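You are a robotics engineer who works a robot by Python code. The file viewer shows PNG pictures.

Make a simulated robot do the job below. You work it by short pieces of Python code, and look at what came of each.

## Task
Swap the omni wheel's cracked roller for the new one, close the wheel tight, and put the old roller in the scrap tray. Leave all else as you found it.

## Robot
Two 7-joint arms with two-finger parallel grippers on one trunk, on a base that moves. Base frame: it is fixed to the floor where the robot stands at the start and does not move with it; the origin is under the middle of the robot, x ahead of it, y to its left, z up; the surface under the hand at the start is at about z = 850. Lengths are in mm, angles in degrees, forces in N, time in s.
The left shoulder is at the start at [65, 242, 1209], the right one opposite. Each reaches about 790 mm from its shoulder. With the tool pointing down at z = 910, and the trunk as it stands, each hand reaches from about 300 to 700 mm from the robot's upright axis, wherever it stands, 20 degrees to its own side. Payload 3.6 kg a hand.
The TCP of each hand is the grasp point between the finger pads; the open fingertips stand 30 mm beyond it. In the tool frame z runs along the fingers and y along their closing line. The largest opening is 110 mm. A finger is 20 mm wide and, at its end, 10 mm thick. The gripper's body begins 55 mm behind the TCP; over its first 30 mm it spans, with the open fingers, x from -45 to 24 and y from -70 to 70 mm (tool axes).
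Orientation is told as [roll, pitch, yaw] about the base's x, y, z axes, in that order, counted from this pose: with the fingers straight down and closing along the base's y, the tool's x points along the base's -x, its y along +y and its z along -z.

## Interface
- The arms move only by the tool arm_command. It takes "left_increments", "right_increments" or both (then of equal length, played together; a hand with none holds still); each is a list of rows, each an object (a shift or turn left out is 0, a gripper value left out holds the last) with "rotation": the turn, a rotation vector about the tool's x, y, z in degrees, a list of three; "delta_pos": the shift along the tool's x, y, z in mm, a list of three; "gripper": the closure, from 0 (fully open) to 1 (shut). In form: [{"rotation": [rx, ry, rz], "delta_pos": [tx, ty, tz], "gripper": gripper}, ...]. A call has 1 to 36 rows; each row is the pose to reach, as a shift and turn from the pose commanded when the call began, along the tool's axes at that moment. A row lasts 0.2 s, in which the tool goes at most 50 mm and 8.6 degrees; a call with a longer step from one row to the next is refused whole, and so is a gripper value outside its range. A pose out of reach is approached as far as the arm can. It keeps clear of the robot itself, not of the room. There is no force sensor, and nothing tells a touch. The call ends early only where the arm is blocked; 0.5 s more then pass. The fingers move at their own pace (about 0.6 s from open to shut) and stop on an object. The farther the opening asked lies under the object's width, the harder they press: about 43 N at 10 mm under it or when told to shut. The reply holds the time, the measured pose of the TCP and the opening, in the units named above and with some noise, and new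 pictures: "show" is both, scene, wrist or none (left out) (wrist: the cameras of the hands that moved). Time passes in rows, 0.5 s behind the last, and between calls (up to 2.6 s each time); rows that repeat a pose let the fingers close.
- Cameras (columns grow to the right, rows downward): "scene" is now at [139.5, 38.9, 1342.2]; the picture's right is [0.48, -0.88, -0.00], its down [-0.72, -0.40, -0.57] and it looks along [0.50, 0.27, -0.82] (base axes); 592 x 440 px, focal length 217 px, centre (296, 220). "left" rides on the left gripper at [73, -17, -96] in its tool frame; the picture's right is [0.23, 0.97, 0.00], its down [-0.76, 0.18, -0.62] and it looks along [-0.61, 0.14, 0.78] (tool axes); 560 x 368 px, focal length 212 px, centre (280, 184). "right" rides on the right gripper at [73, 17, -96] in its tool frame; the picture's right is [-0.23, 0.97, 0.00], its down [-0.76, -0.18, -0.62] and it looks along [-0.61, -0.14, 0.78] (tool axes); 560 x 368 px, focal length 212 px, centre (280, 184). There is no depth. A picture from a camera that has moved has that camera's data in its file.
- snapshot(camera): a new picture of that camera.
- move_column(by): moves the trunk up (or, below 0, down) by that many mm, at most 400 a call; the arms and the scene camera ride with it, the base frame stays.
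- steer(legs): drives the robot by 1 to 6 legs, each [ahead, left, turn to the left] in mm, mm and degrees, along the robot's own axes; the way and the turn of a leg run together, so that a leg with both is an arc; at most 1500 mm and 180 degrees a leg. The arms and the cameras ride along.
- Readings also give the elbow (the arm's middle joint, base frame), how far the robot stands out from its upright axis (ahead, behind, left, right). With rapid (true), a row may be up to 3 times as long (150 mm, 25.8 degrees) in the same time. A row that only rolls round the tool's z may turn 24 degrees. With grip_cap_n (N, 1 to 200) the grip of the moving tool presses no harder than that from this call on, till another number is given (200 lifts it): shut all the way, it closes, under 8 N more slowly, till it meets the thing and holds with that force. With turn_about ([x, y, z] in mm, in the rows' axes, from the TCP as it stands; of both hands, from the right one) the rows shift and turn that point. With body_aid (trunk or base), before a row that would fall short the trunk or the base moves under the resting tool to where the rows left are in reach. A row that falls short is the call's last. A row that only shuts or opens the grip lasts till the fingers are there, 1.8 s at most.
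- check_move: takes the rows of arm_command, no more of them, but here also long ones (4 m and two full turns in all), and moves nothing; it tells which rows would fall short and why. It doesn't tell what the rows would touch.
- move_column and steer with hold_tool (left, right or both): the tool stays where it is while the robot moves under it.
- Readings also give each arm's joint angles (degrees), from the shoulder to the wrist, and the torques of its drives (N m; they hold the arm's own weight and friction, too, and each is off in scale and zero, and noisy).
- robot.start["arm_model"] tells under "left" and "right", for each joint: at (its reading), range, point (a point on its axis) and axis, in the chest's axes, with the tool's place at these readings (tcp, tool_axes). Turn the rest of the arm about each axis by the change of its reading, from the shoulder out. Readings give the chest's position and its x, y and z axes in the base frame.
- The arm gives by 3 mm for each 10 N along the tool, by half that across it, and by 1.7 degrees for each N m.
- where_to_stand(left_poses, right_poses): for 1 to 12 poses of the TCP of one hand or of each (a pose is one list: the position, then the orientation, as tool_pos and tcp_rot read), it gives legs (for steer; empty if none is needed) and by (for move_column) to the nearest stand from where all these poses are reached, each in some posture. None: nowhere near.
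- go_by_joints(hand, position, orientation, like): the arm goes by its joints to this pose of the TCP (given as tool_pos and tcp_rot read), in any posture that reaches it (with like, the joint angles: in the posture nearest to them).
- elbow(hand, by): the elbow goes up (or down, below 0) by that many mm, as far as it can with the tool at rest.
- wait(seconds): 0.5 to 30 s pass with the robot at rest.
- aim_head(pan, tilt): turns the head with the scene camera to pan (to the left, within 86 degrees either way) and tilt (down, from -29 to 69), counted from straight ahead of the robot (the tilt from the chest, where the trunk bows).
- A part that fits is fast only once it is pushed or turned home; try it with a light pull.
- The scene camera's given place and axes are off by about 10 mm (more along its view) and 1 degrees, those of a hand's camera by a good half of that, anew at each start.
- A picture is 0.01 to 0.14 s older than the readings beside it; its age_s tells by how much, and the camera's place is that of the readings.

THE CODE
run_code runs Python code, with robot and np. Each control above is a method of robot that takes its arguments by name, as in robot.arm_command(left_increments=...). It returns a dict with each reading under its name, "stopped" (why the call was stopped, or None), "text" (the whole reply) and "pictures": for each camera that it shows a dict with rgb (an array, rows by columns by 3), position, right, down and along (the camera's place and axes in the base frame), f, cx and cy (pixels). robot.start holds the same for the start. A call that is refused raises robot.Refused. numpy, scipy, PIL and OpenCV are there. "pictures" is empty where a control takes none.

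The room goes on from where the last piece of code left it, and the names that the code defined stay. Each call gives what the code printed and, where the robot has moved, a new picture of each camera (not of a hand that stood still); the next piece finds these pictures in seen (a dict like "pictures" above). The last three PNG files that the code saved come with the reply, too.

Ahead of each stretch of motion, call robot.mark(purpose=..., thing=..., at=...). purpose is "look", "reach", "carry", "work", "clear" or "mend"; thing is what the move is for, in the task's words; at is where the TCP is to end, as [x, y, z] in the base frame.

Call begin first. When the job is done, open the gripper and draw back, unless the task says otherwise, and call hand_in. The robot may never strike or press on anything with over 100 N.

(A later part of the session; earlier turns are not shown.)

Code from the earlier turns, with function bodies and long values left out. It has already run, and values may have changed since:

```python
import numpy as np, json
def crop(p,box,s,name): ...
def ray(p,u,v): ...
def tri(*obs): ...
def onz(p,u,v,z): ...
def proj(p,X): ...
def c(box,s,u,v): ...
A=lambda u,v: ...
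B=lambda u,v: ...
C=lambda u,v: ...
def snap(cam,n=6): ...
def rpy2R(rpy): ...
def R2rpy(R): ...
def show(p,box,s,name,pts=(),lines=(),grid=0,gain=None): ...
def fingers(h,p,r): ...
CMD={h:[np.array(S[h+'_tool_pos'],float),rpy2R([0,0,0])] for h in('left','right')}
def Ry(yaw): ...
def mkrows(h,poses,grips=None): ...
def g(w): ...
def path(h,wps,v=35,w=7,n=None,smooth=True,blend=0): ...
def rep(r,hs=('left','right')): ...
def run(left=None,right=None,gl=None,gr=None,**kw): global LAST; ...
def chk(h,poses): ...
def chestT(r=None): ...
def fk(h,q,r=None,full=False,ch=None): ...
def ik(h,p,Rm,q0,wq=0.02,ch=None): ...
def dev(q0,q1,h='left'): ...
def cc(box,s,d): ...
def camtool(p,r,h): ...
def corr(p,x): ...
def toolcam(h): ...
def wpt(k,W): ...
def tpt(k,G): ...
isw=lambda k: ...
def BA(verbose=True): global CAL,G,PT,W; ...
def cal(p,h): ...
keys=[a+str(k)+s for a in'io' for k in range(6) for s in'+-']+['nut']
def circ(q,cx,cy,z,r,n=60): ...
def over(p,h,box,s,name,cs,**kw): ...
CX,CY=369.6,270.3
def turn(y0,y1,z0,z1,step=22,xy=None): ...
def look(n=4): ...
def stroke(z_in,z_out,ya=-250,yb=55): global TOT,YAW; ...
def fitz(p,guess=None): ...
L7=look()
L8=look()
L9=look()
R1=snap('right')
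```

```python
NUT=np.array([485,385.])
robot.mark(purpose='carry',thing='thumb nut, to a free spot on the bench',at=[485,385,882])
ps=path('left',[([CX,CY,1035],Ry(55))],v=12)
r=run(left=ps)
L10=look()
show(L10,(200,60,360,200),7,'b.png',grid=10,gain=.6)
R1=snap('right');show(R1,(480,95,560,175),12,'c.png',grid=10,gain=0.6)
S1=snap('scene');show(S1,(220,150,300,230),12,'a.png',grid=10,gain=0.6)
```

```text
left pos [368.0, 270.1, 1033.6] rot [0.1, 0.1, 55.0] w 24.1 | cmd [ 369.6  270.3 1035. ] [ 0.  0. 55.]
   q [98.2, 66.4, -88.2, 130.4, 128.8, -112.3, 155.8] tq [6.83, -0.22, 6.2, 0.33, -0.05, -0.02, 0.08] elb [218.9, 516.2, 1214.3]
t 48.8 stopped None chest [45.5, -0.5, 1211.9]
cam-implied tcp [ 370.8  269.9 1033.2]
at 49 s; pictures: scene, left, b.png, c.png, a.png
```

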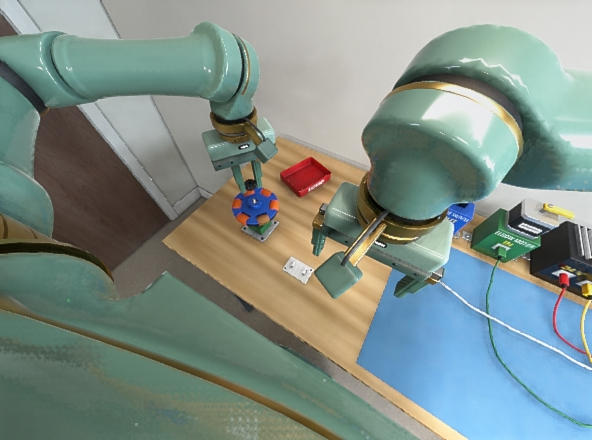

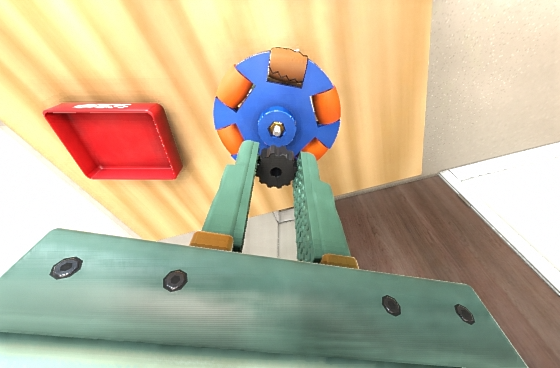

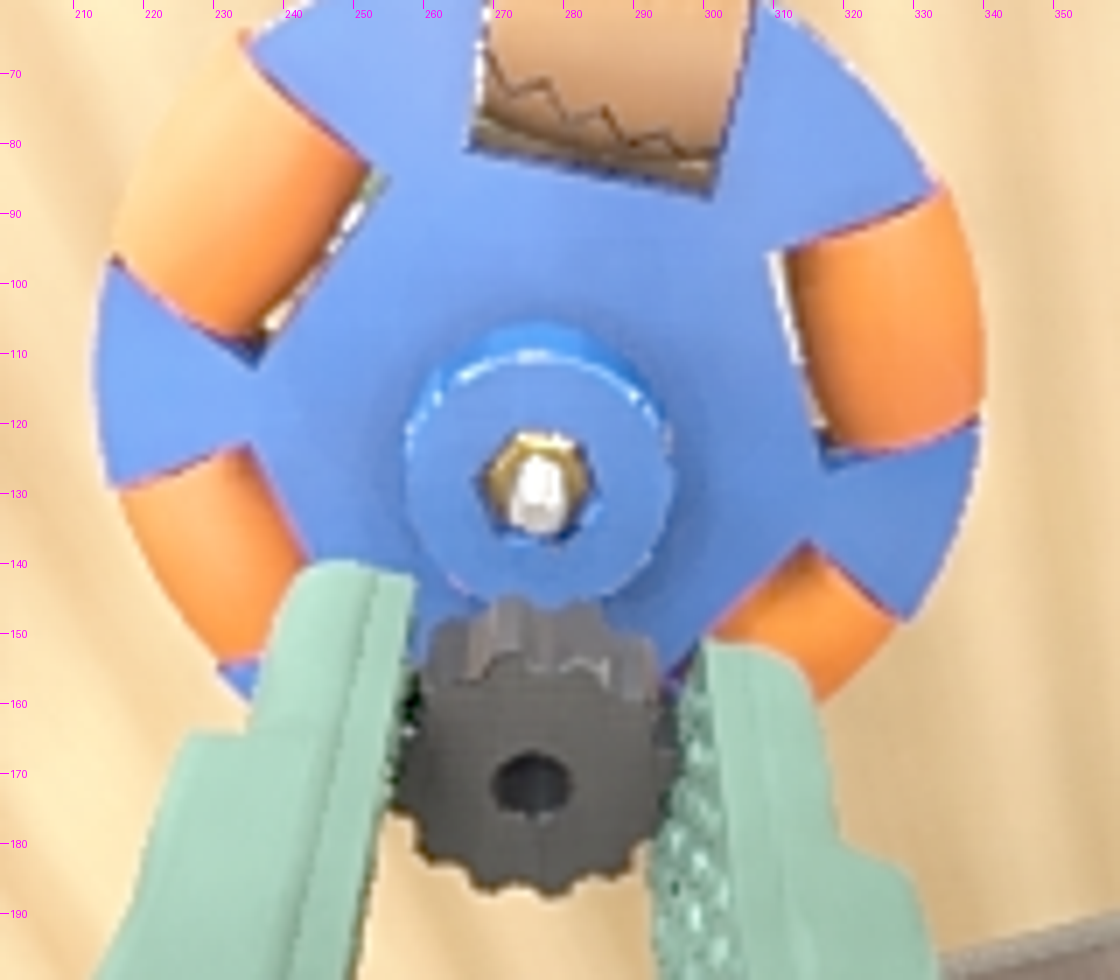

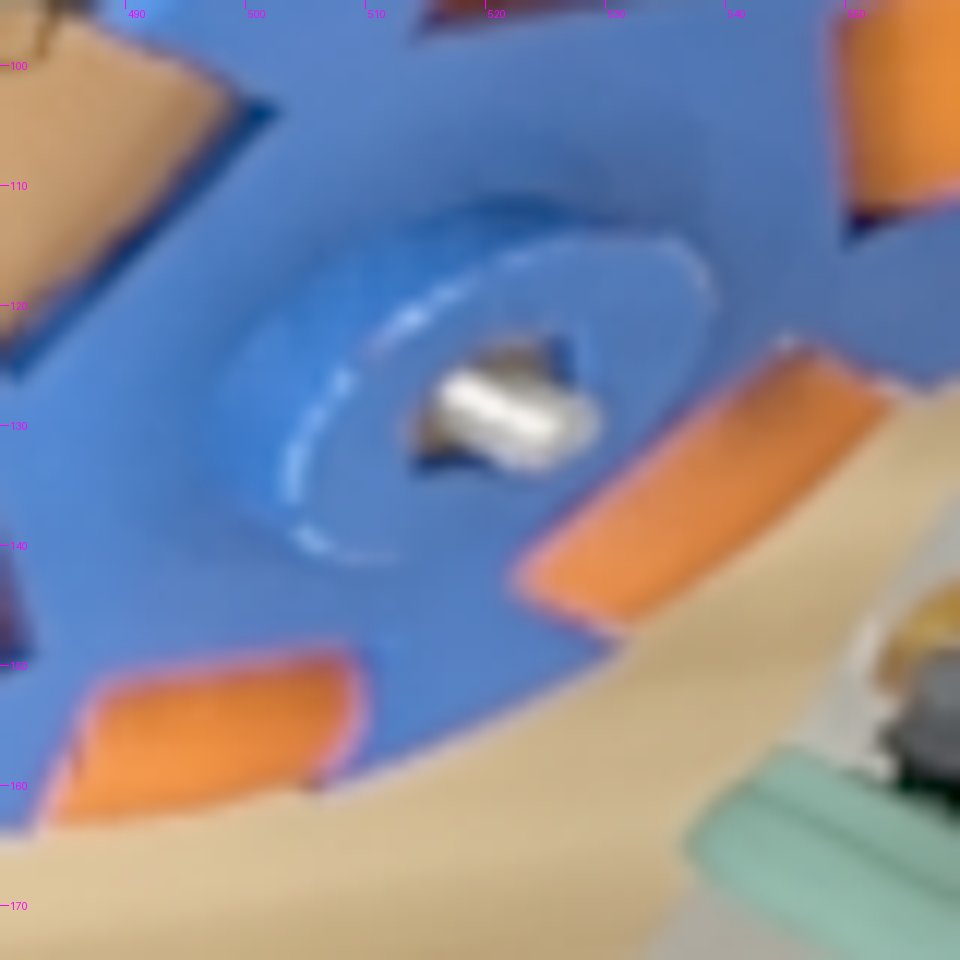

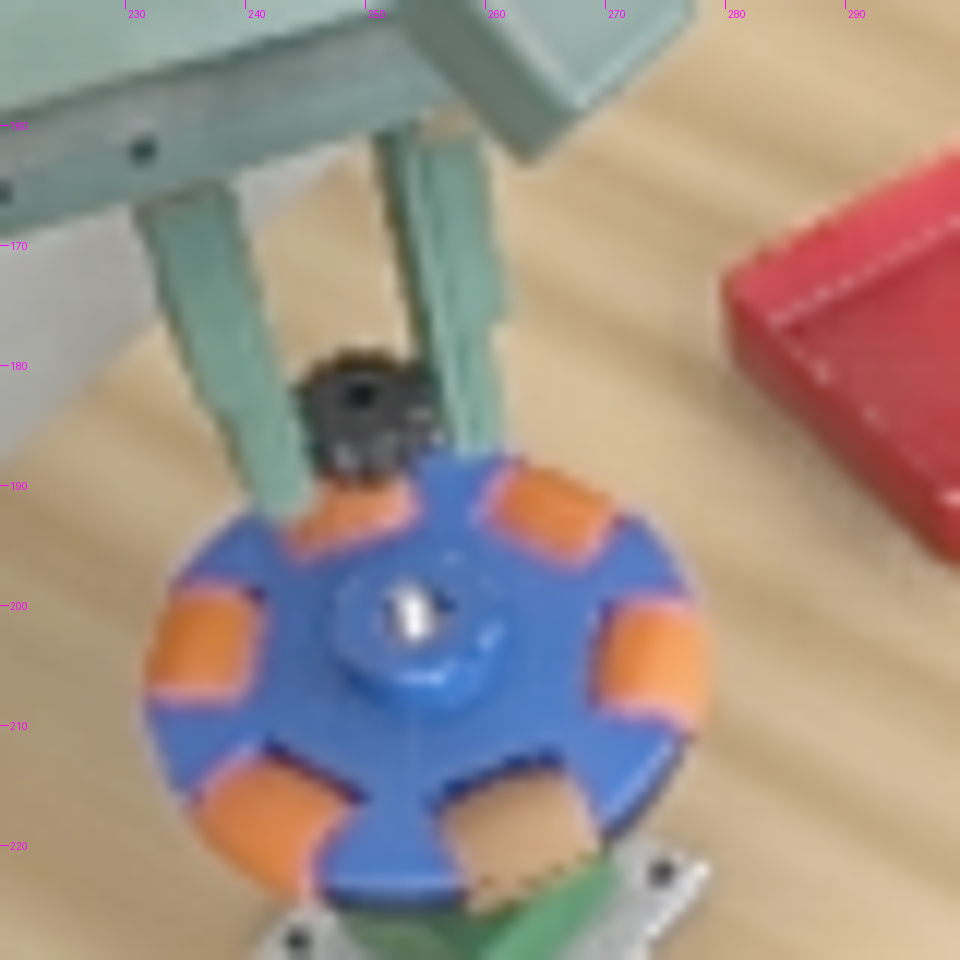

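```python
ps=path('left',[([440,340,1030],Ry(55)),([485,385,960],Ry(55)),([485,385,897],Ry(55))],v=35,blend=25)
ps+=[([485,385,z],Ry(55)) for z in (891,887,885)]
chk('left',ps)
r=run(left=ps)
L11=look()
show(L11,(200,100,360,220),7,'b.png',grid=10,gain=1)
S1=snap('scene');show(S1,(210,130,310,230),10,'a.png',grid=10,gain=0.8)
```

```text
every row is in reach
left pos [485.6, 384.0, 885.2] rot [0.1, 0.0, 55.0] w 24.1 | cmd [485. 385. 885.] [ 0.  0. 55.]
   q [75.9, 61.1, -85.2, 90.7, 106.4, -91.2, 112.5] tq [8.85, 2.82, 6.3, 1.45, 0.15, -0.05, -0.04] elb [230.5, 500.9, 1146.1]
t 51.6 stopped None chest [45.5, -0.6, 1211.9]
cam-implied tcp [484.8 384.6 885. ]
at 52 s; pictures: scene, left, b.png, a.png
```

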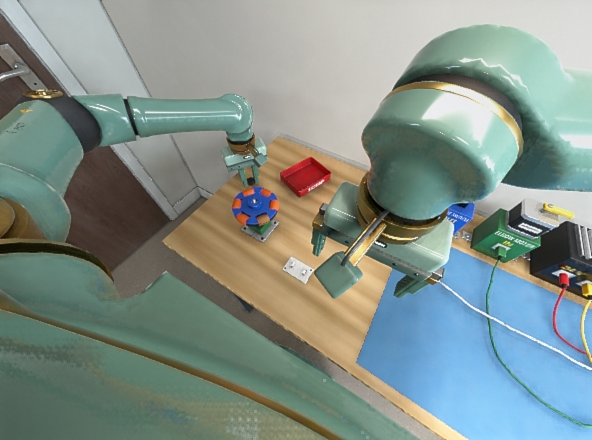

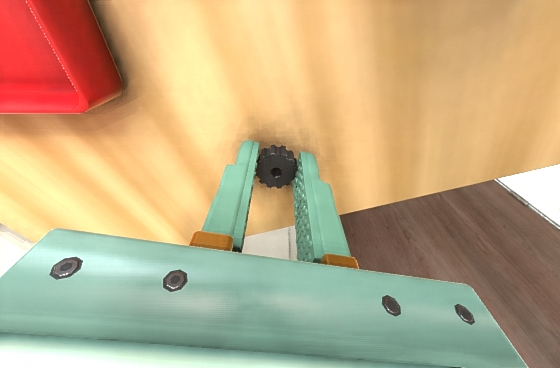

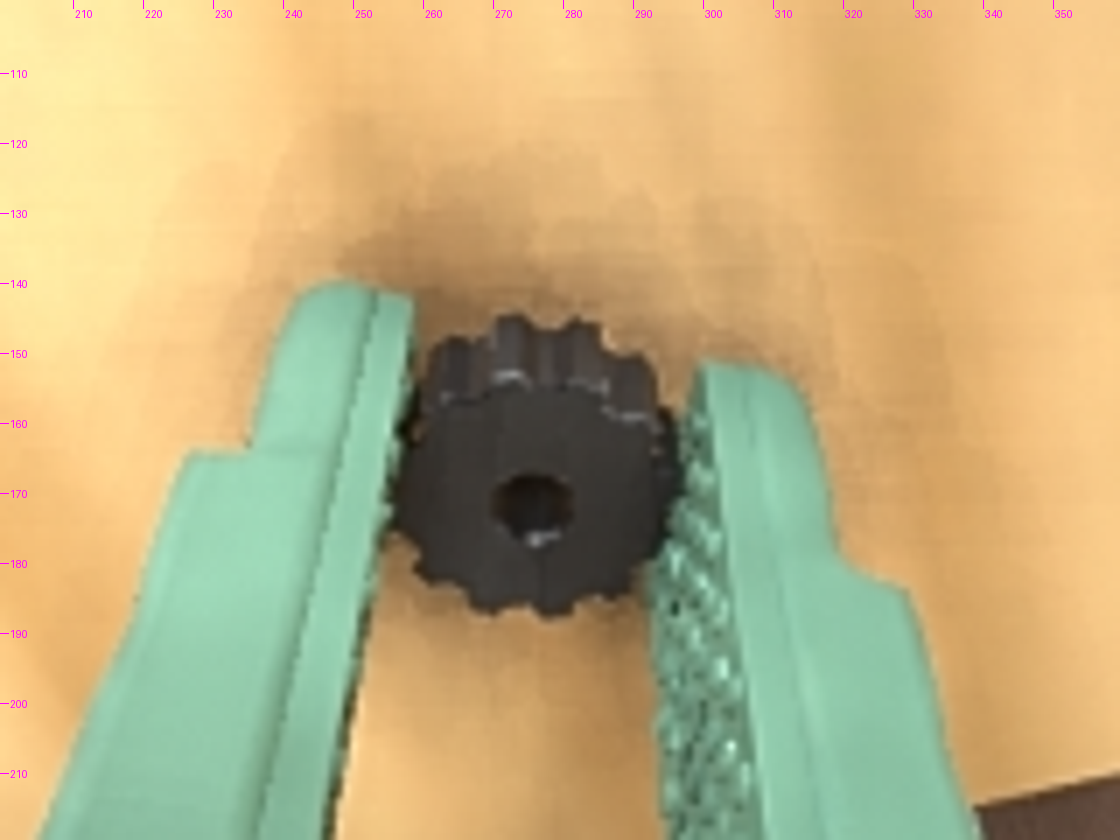

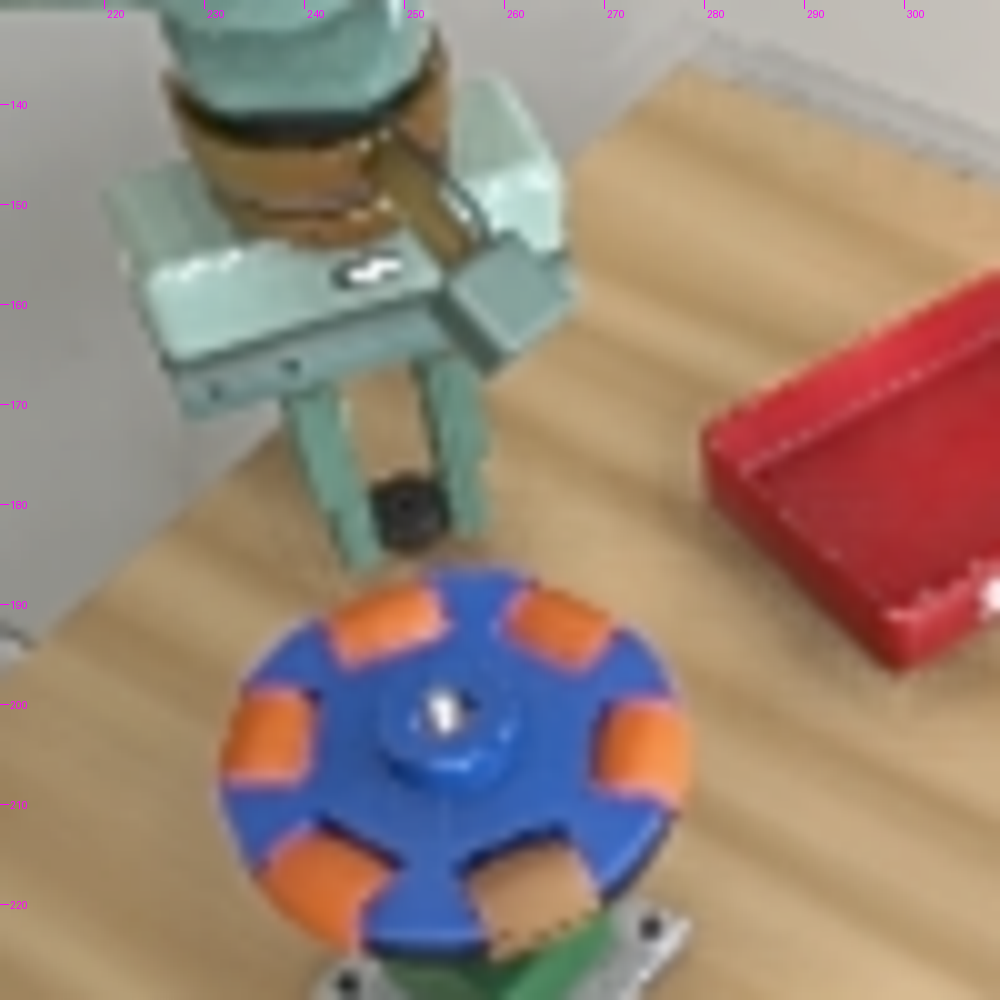

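```python
robot.mark(purpose='clear',thing='thumb nut',at=[485,385,940])
p0=(CMD['left'][0],CMD['left'][1])
up=path('left',[([485,385,925],Ry(55))],v=20,n=3,smooth=False)
r=run(left=[p0,p0]+up,gl=[g(32),g(42)]+[g(42)]*3)
L12=look()
robot.mark(purpose='reach',thing="omni wheel's cover",at=[CX,CY,982])
YC=-2.4
ps=path('left',[([470,370,1015],Ry(42)),([CX,CY,1022],Ry(YC)),([CX,CY,1003],Ry(YC))],v=35,blend=20)
r=run(left=ps)
L13=look()
show(L12,(200,70,360,190),7,'b.png',grid=10,gain=1)
show(L13,(190,40,370,220),6,'a.png',grid=10,pts=[proj(cal(L13,'left'),wpt(k,W)) for k in keys])
```

```text
left pos [486.3, 384.3, 924.9] rot [0.1, 0.1, 55.0] w 42.1 | cmd [485. 385. 925.] [ 0.  0. 55.]
   q [80.2, 62.8, -84.3, 93.6, 111.3, -97.5, 115.7] tq [8.8, 1.9, 6.84, 0.83, 0.12, -0.16, 0.01] elb [225.4, 507.4, 1163.8]
t 53.4 stopped None chest [45.5, -0.6, 1211.9]
cam-implied tcp [486.3 385.1 923.3]
left pos [369.6, 270.9, 1004.1] rot [0.1, 0.1, -2.2] w 42.1 | cmd [ 369.6  270.3 1003. ] [ 0.   0.  -2.4]
   q [86.2, 66.0, -81.2, 130.3, 122.5, -112.5, 98.4] tq [7.26, 1.29, 6.38, 1.14, 0.08, -0.01, 0.03] elb [218.1, 516.3, 1186.3]
t 56.2 stopped None chest [45.7, -0.5, 1211.9]
cam-implied tcp [ 369.6  269.9 1002.2]
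at 56 s; pictures: scene, left, b.png, a.png
```

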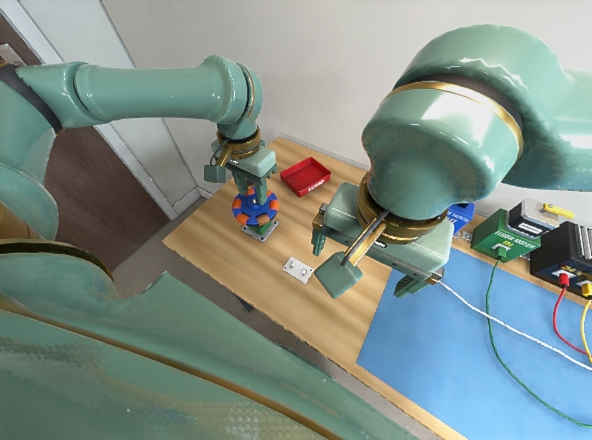

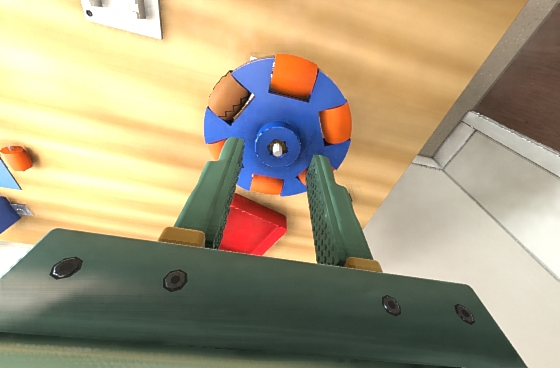

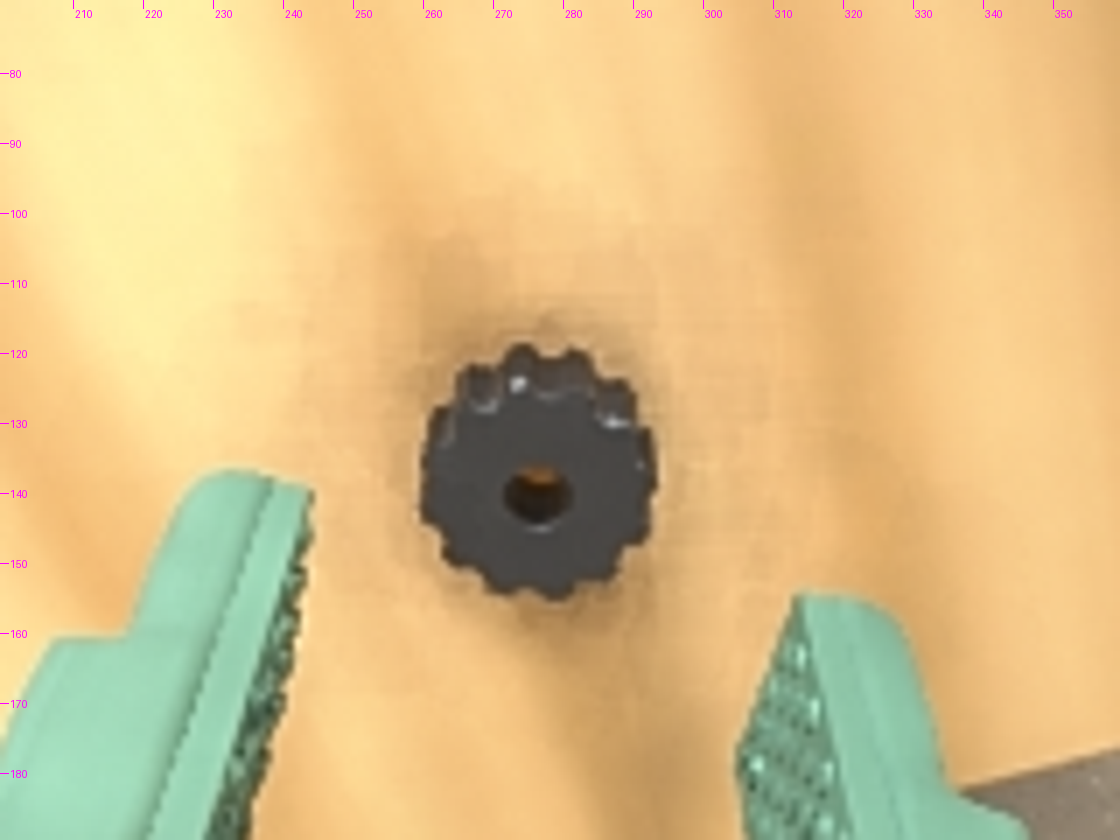

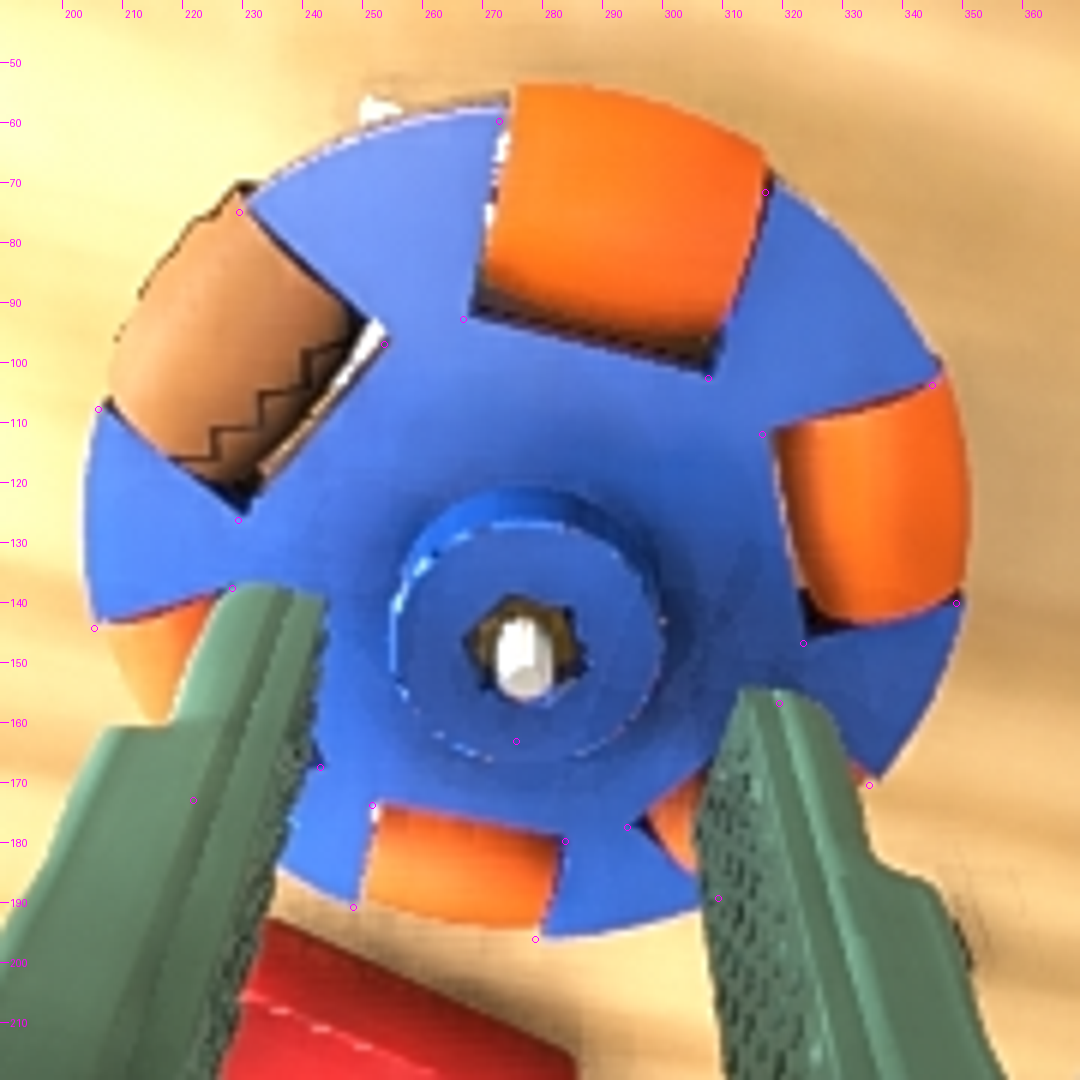

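```python
ps=path('left',[([CX,CY,982],Ry(YC))],v=10)
r=run(left=ps+[ps[-1]]*2,gl=[g(42)]*(len(ps)+1)+[1])
LC0=look()
robot.mark(purpose='carry',thing="omni wheel's cover, to a free spot on the bench",at=[455,115,888])
ps=[([CX,CY,z],Ry(YC)) for z in (983.5,986,990,995,1001,1008,1014,1018)]
r=run(left=ps)
LC1=look()
show(LC0,(180,40,380,240),5,'a.png',grid=10)
show(LC1,(180,40,380,240),5,'b.png',grid=10)
R1=snap('right');show(R1,(420,55,560,205),7,'c.png',grid=10,gain=0.7)
```

```text
left pos [371.2, 270.7, 982.2] rot [0.2, 0.1, -2.2] w 30.8 | cmd [369.6 270.3 982. ] [ 0.   0.  -2.4]
   q [82.7, 65.7, -81.7, 129.8, 117.6, -109.7, 96.8] tq [6.76, 1.61, 5.44, 2.12, 0.37, 0.22, 0.11] elb [216.7, 518.3, 1174.9]
t 58.1 stopped None chest [45.7, -0.4, 1211.9]
cam-implied tcp [370.8 270.1 980.8]
left pos [371.0, 270.7, 1017.8] rot [0.1, 0.1, -2.2] w 30.8 | cmd [ 369.6  270.3 1018. ] [ 0.   0.  -2.4]
   q [88.8, 65.9, -80.9, 130.2, 126.0, -114.4, 99.6] tq [7.28, 0.72, 6.04, 1.15, 0.13, -0.14, 0.07] elb [217.8, 513.4, 1191.7]
t 60.1 stopped None chest [45.6, -0.6, 1211.9]
cam-implied tcp [ 371.8  269.  1016.7]
at 60 s; pictures: scene, left, a.png, b.png, c.png
```

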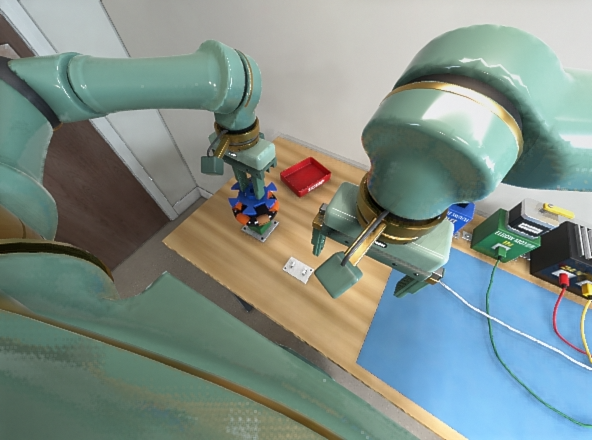

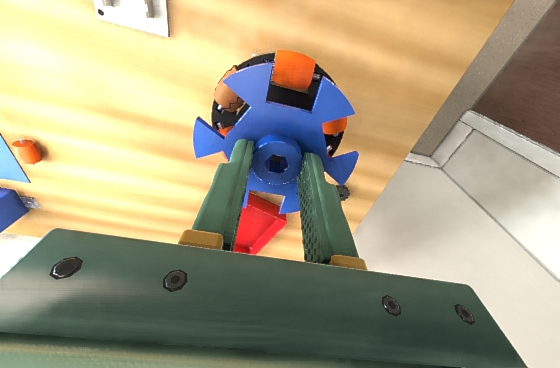

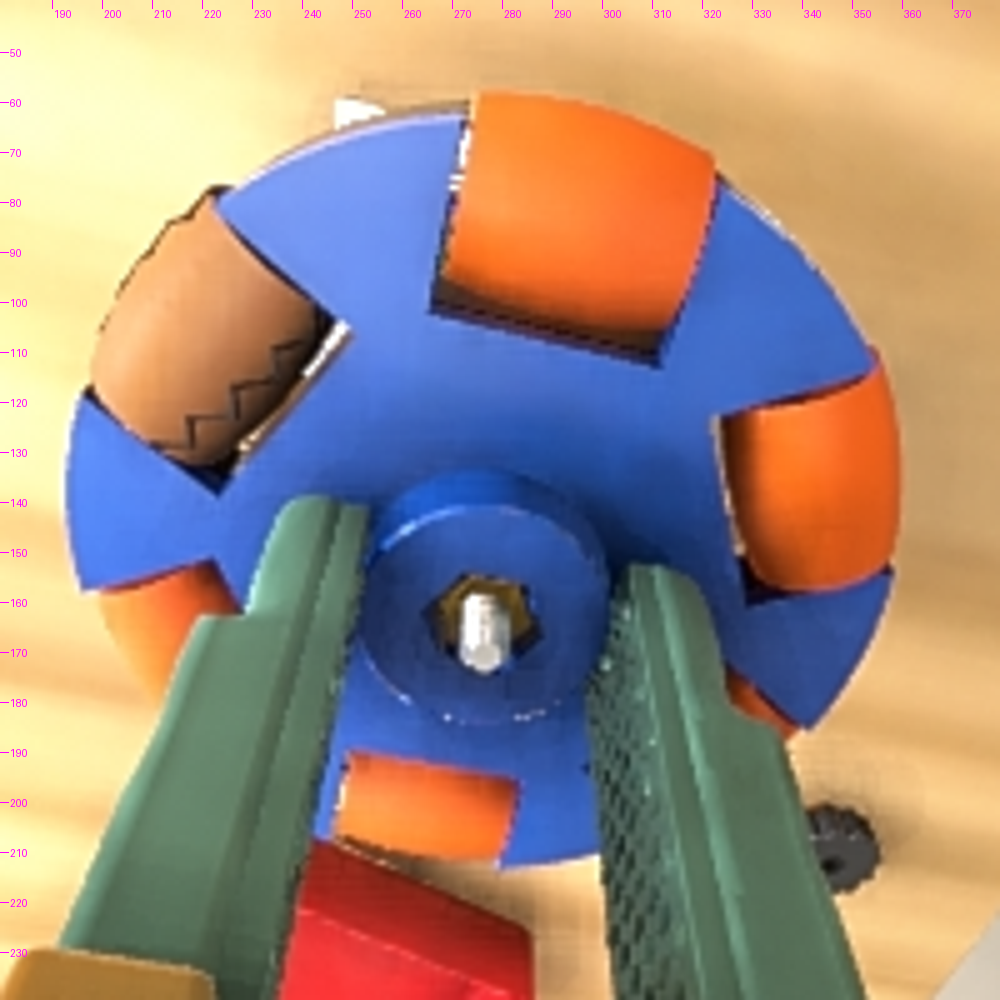

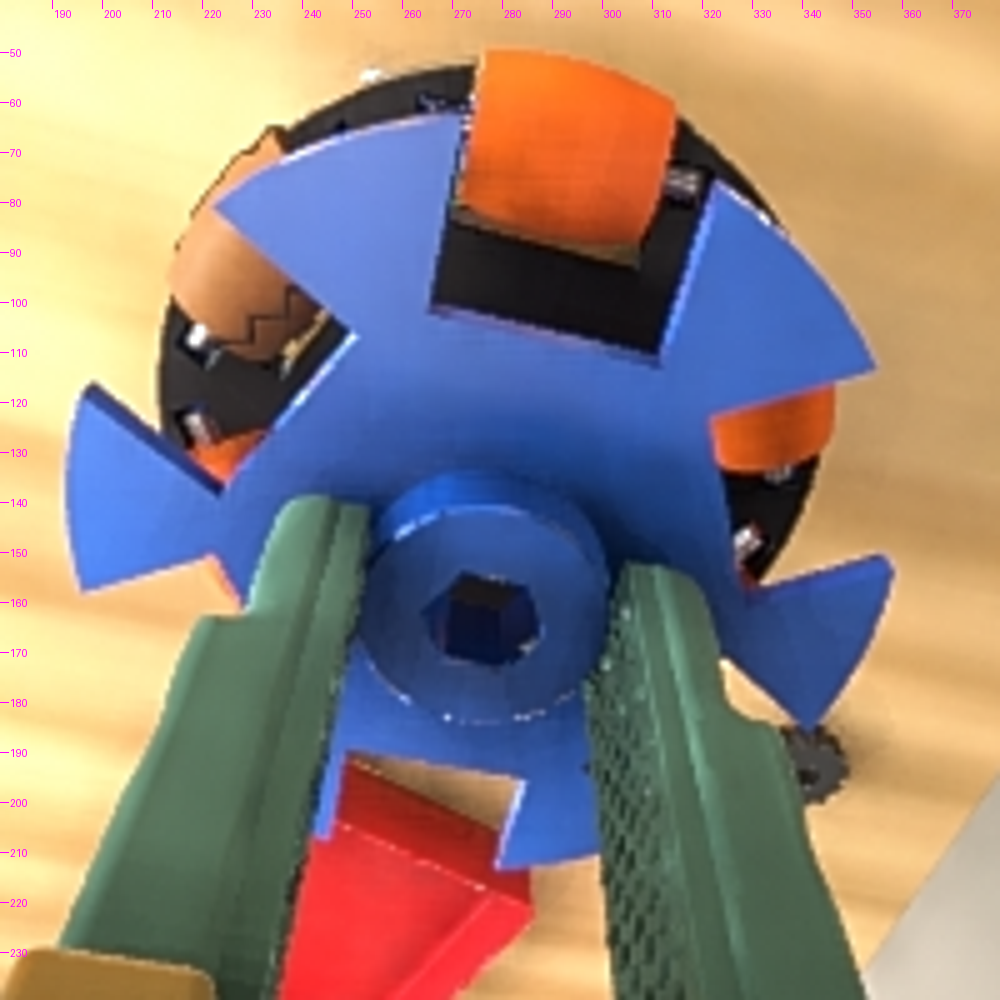

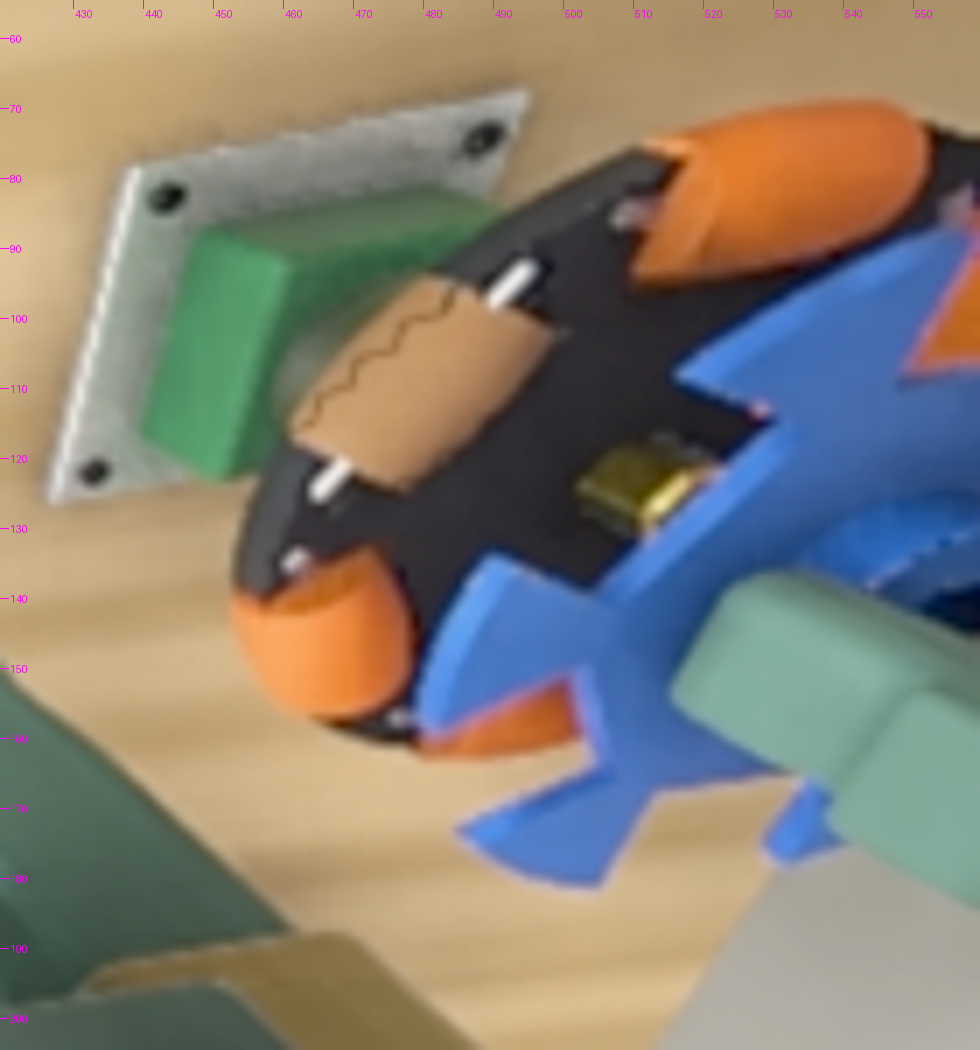

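```python
COV=[455,115]
ps=path('left',[([440,145,1012],Ry(YC)),([455,115,960],Ry(YC)),([455,115,899],Ry(YC))],v=35,blend=25)
ps+=[([455,115,z],Ry(YC)) for z in (893,889,887)]
chk('left',ps)
r=run(left=ps)
LC2=look()
show(LC2,(180,40,380,240),5,'b.png',grid=10)
R1=snap('right');show(R1,(440,55,560,175),9,'c.png',grid=10,gain=0.6)
show(R1,(300,100,440,220),8,'a.png',grid=10,gain=0.8)
```

```text
every row is in reach
left pos [456.4, 115.3, 888.5] rot [0.1, 0.2, -2.3] w 30.8 | cmd [455. 115. 887.] [ 0.   0.  -2.4]
   q [75.7, 30.3, -85.9, 100.2, 103.5, -104.9, 100.5] tq [8.91, 0.79, 5.14, 2.04, -0.08, -0.25, 0.07] elb [331.5, 375.8, 1106.4]
t 62.8 stopped None chest [44.7, 0.5, 1210.3]
cam-implied tcp [455.7 113.6 889.4]
at 63 s; pictures: scene, left, b.png, c.png, a.png
```

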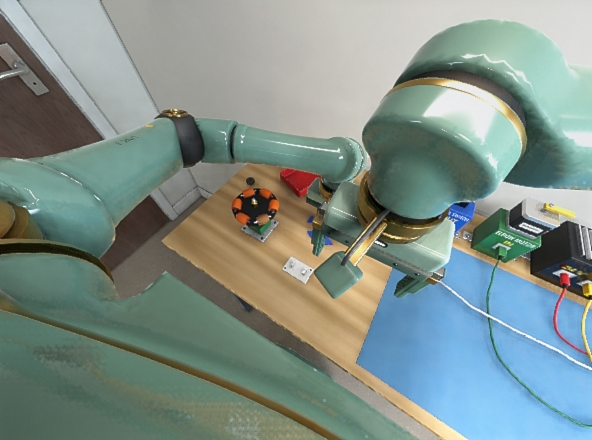

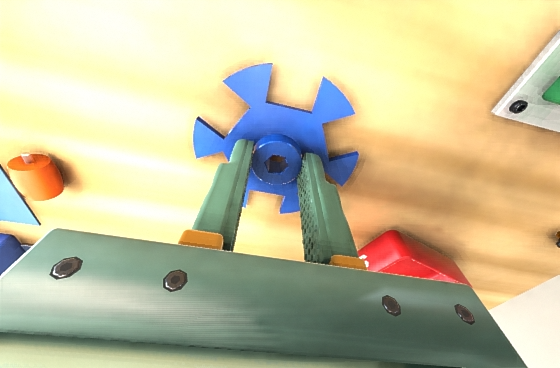

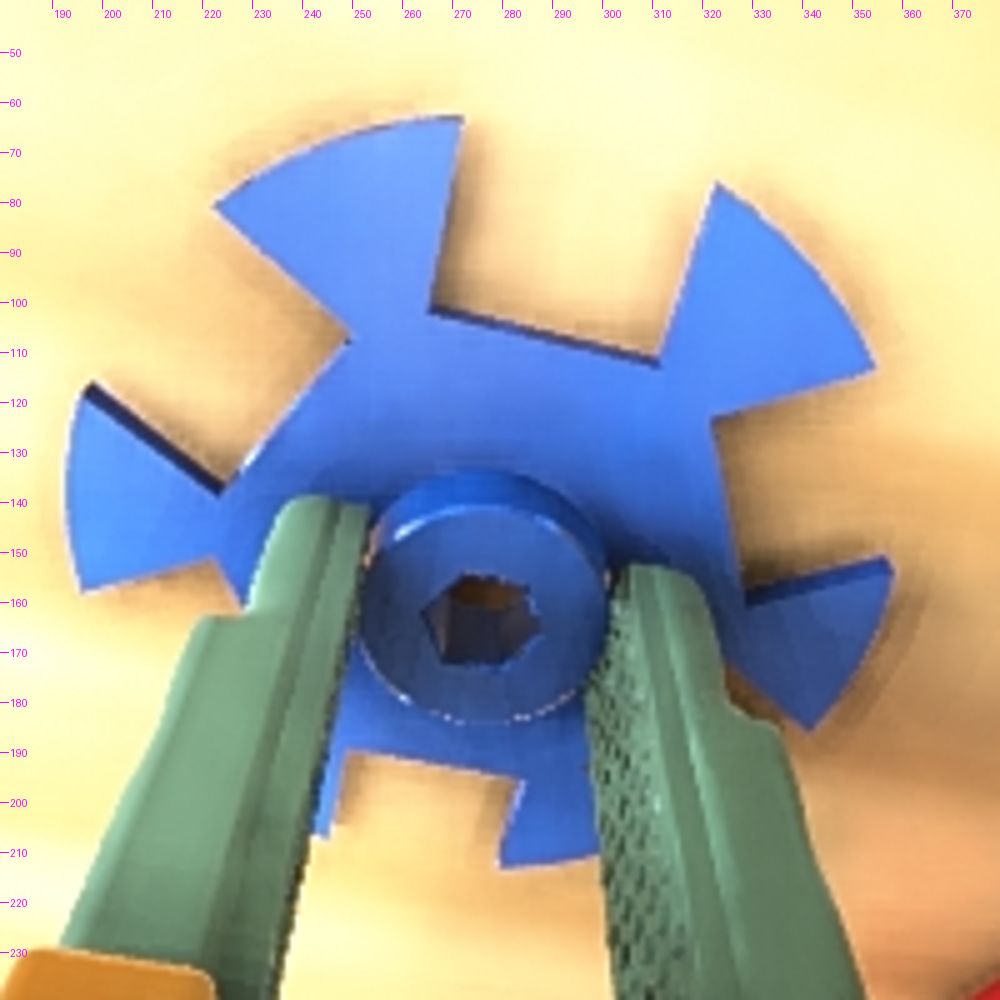

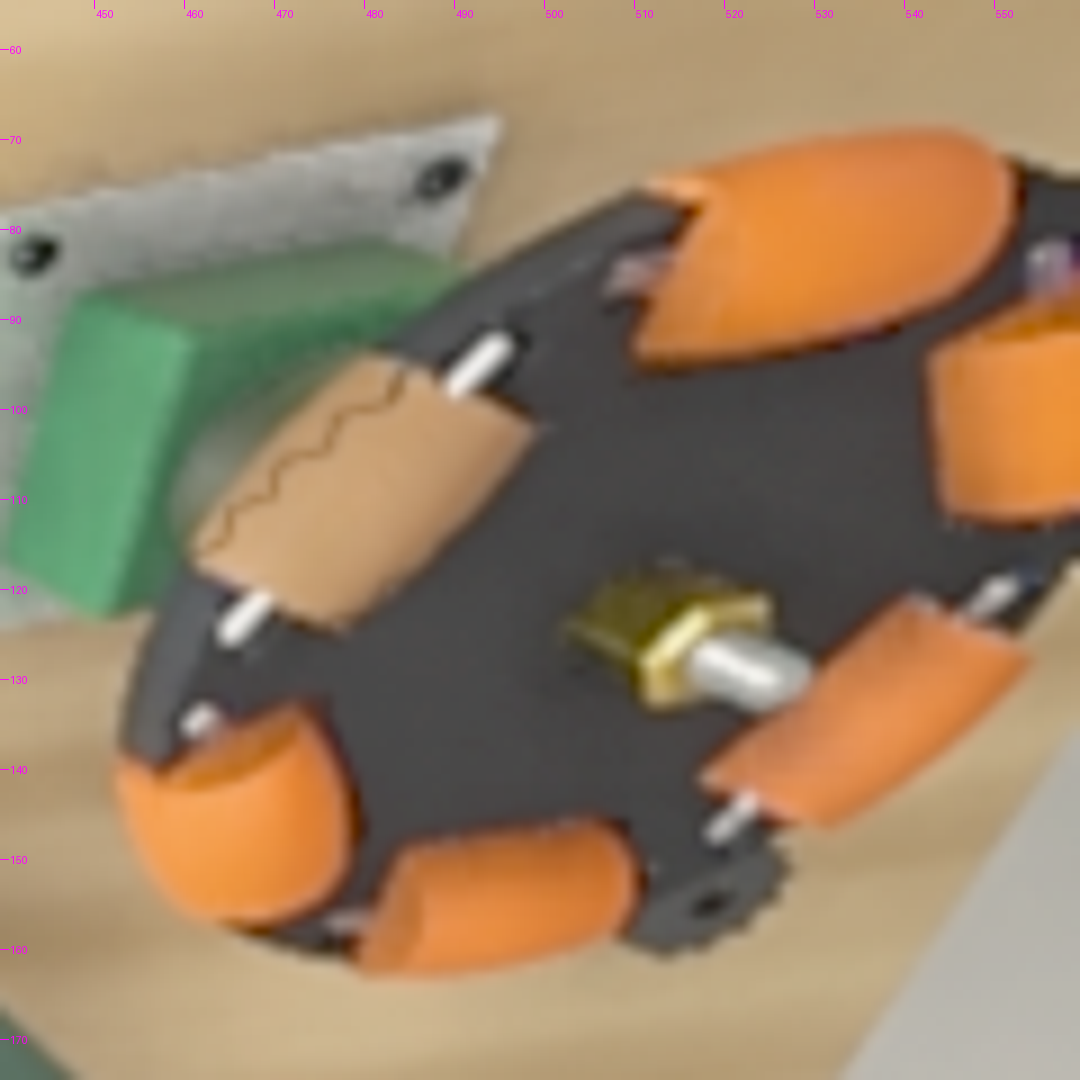

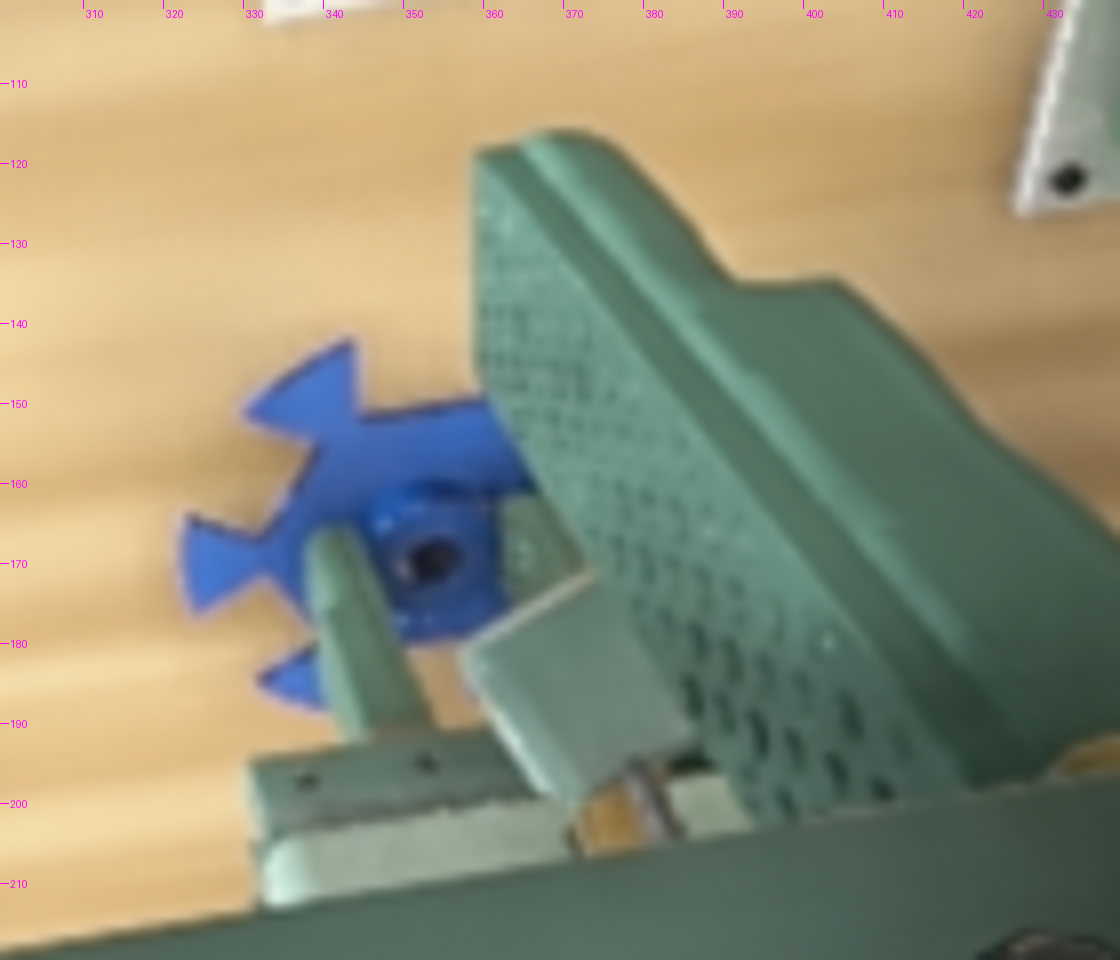

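```python
robot.mark(purpose='clear',thing="omni wheel's cover",at=[455,115,925])
p0=(CMD['left'][0],CMD['left'][1])
up=[([455,115,z],Ry(YC)) for z in (892,905,920)]
r=run(left=[p0,p0]+up,gl=[g(36),g(44)]+[g(44)]*3)
LC3=look()
A0=np.radians(W[3]);ER=np.array([np.cos(A0),np.sin(A0),0]);ET=np.array([-np.sin(A0),np.cos(A0),0])
OLD=np.array([CX,CY,0])+44*ER;YR=W[3];print(OLD,YR)
robot.mark(purpose='reach',thing='cracked roller',at=[OLD[0],OLD[1],976])
ps=path('left',[([440,130,1005],Ry(-35)),([OLD[0],OLD[1],1012],Ry(YR+8)),([OLD[0],OLD[1],1000],Ry(YR))],v=35,w=8,blend=15)
r=run(left=ps,gl=list(np.linspace(g(44),g(32),len(ps))))
LR0=look()
show(LC3,(0,30,400,240),3,'b.png',grid=10)
show(LR0,(190,0,370,200),6,'a.png',grid=10,gain=.6)
```

```text
left pos [454.8, 114.6, 920.5] rot [-0.2, -0.1, -2.1] w 43.9 | cmd [455. 115. 920.] [ 0.   0.  -2.4]
   q [79.7, 31.2, -85.8, 102.7, 108.4, -107.2, 103.1] tq [10.21, -0.02, 6.75, 1.96, 0.05, -0.13, 0.05] elb [335.0, 378.0, 1124.3]
t 64.8 stopped None chest [44.9, 0.6, 1210.2]
cam-implied tcp [454.7 114.4 920. ]
[346.  233.1   0. ] -122.39936106616935
left pos [346.2, 234.1, 1000.7] rot [0.2, 0.0, -122.4] w 32.2 | cmd [ 346.   233.1 1000. ] [   0.     0.  -122.4]
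   q [67.4, 58.3, -60.9, 135.7, 127.6, -128.9, -3.6] tq [6.93, 2.87, 5.62, 1.4, -0.06, -0.12, 0.05] elb [232.8, 494.6, 1133.1]
t 68.6 stopped None chest [45.7, 1.1, 1213.1]
cam-implied tcp [346.4 233.5 999.5]
at 69 s; pictures: scene, left, b.png, a.png
```

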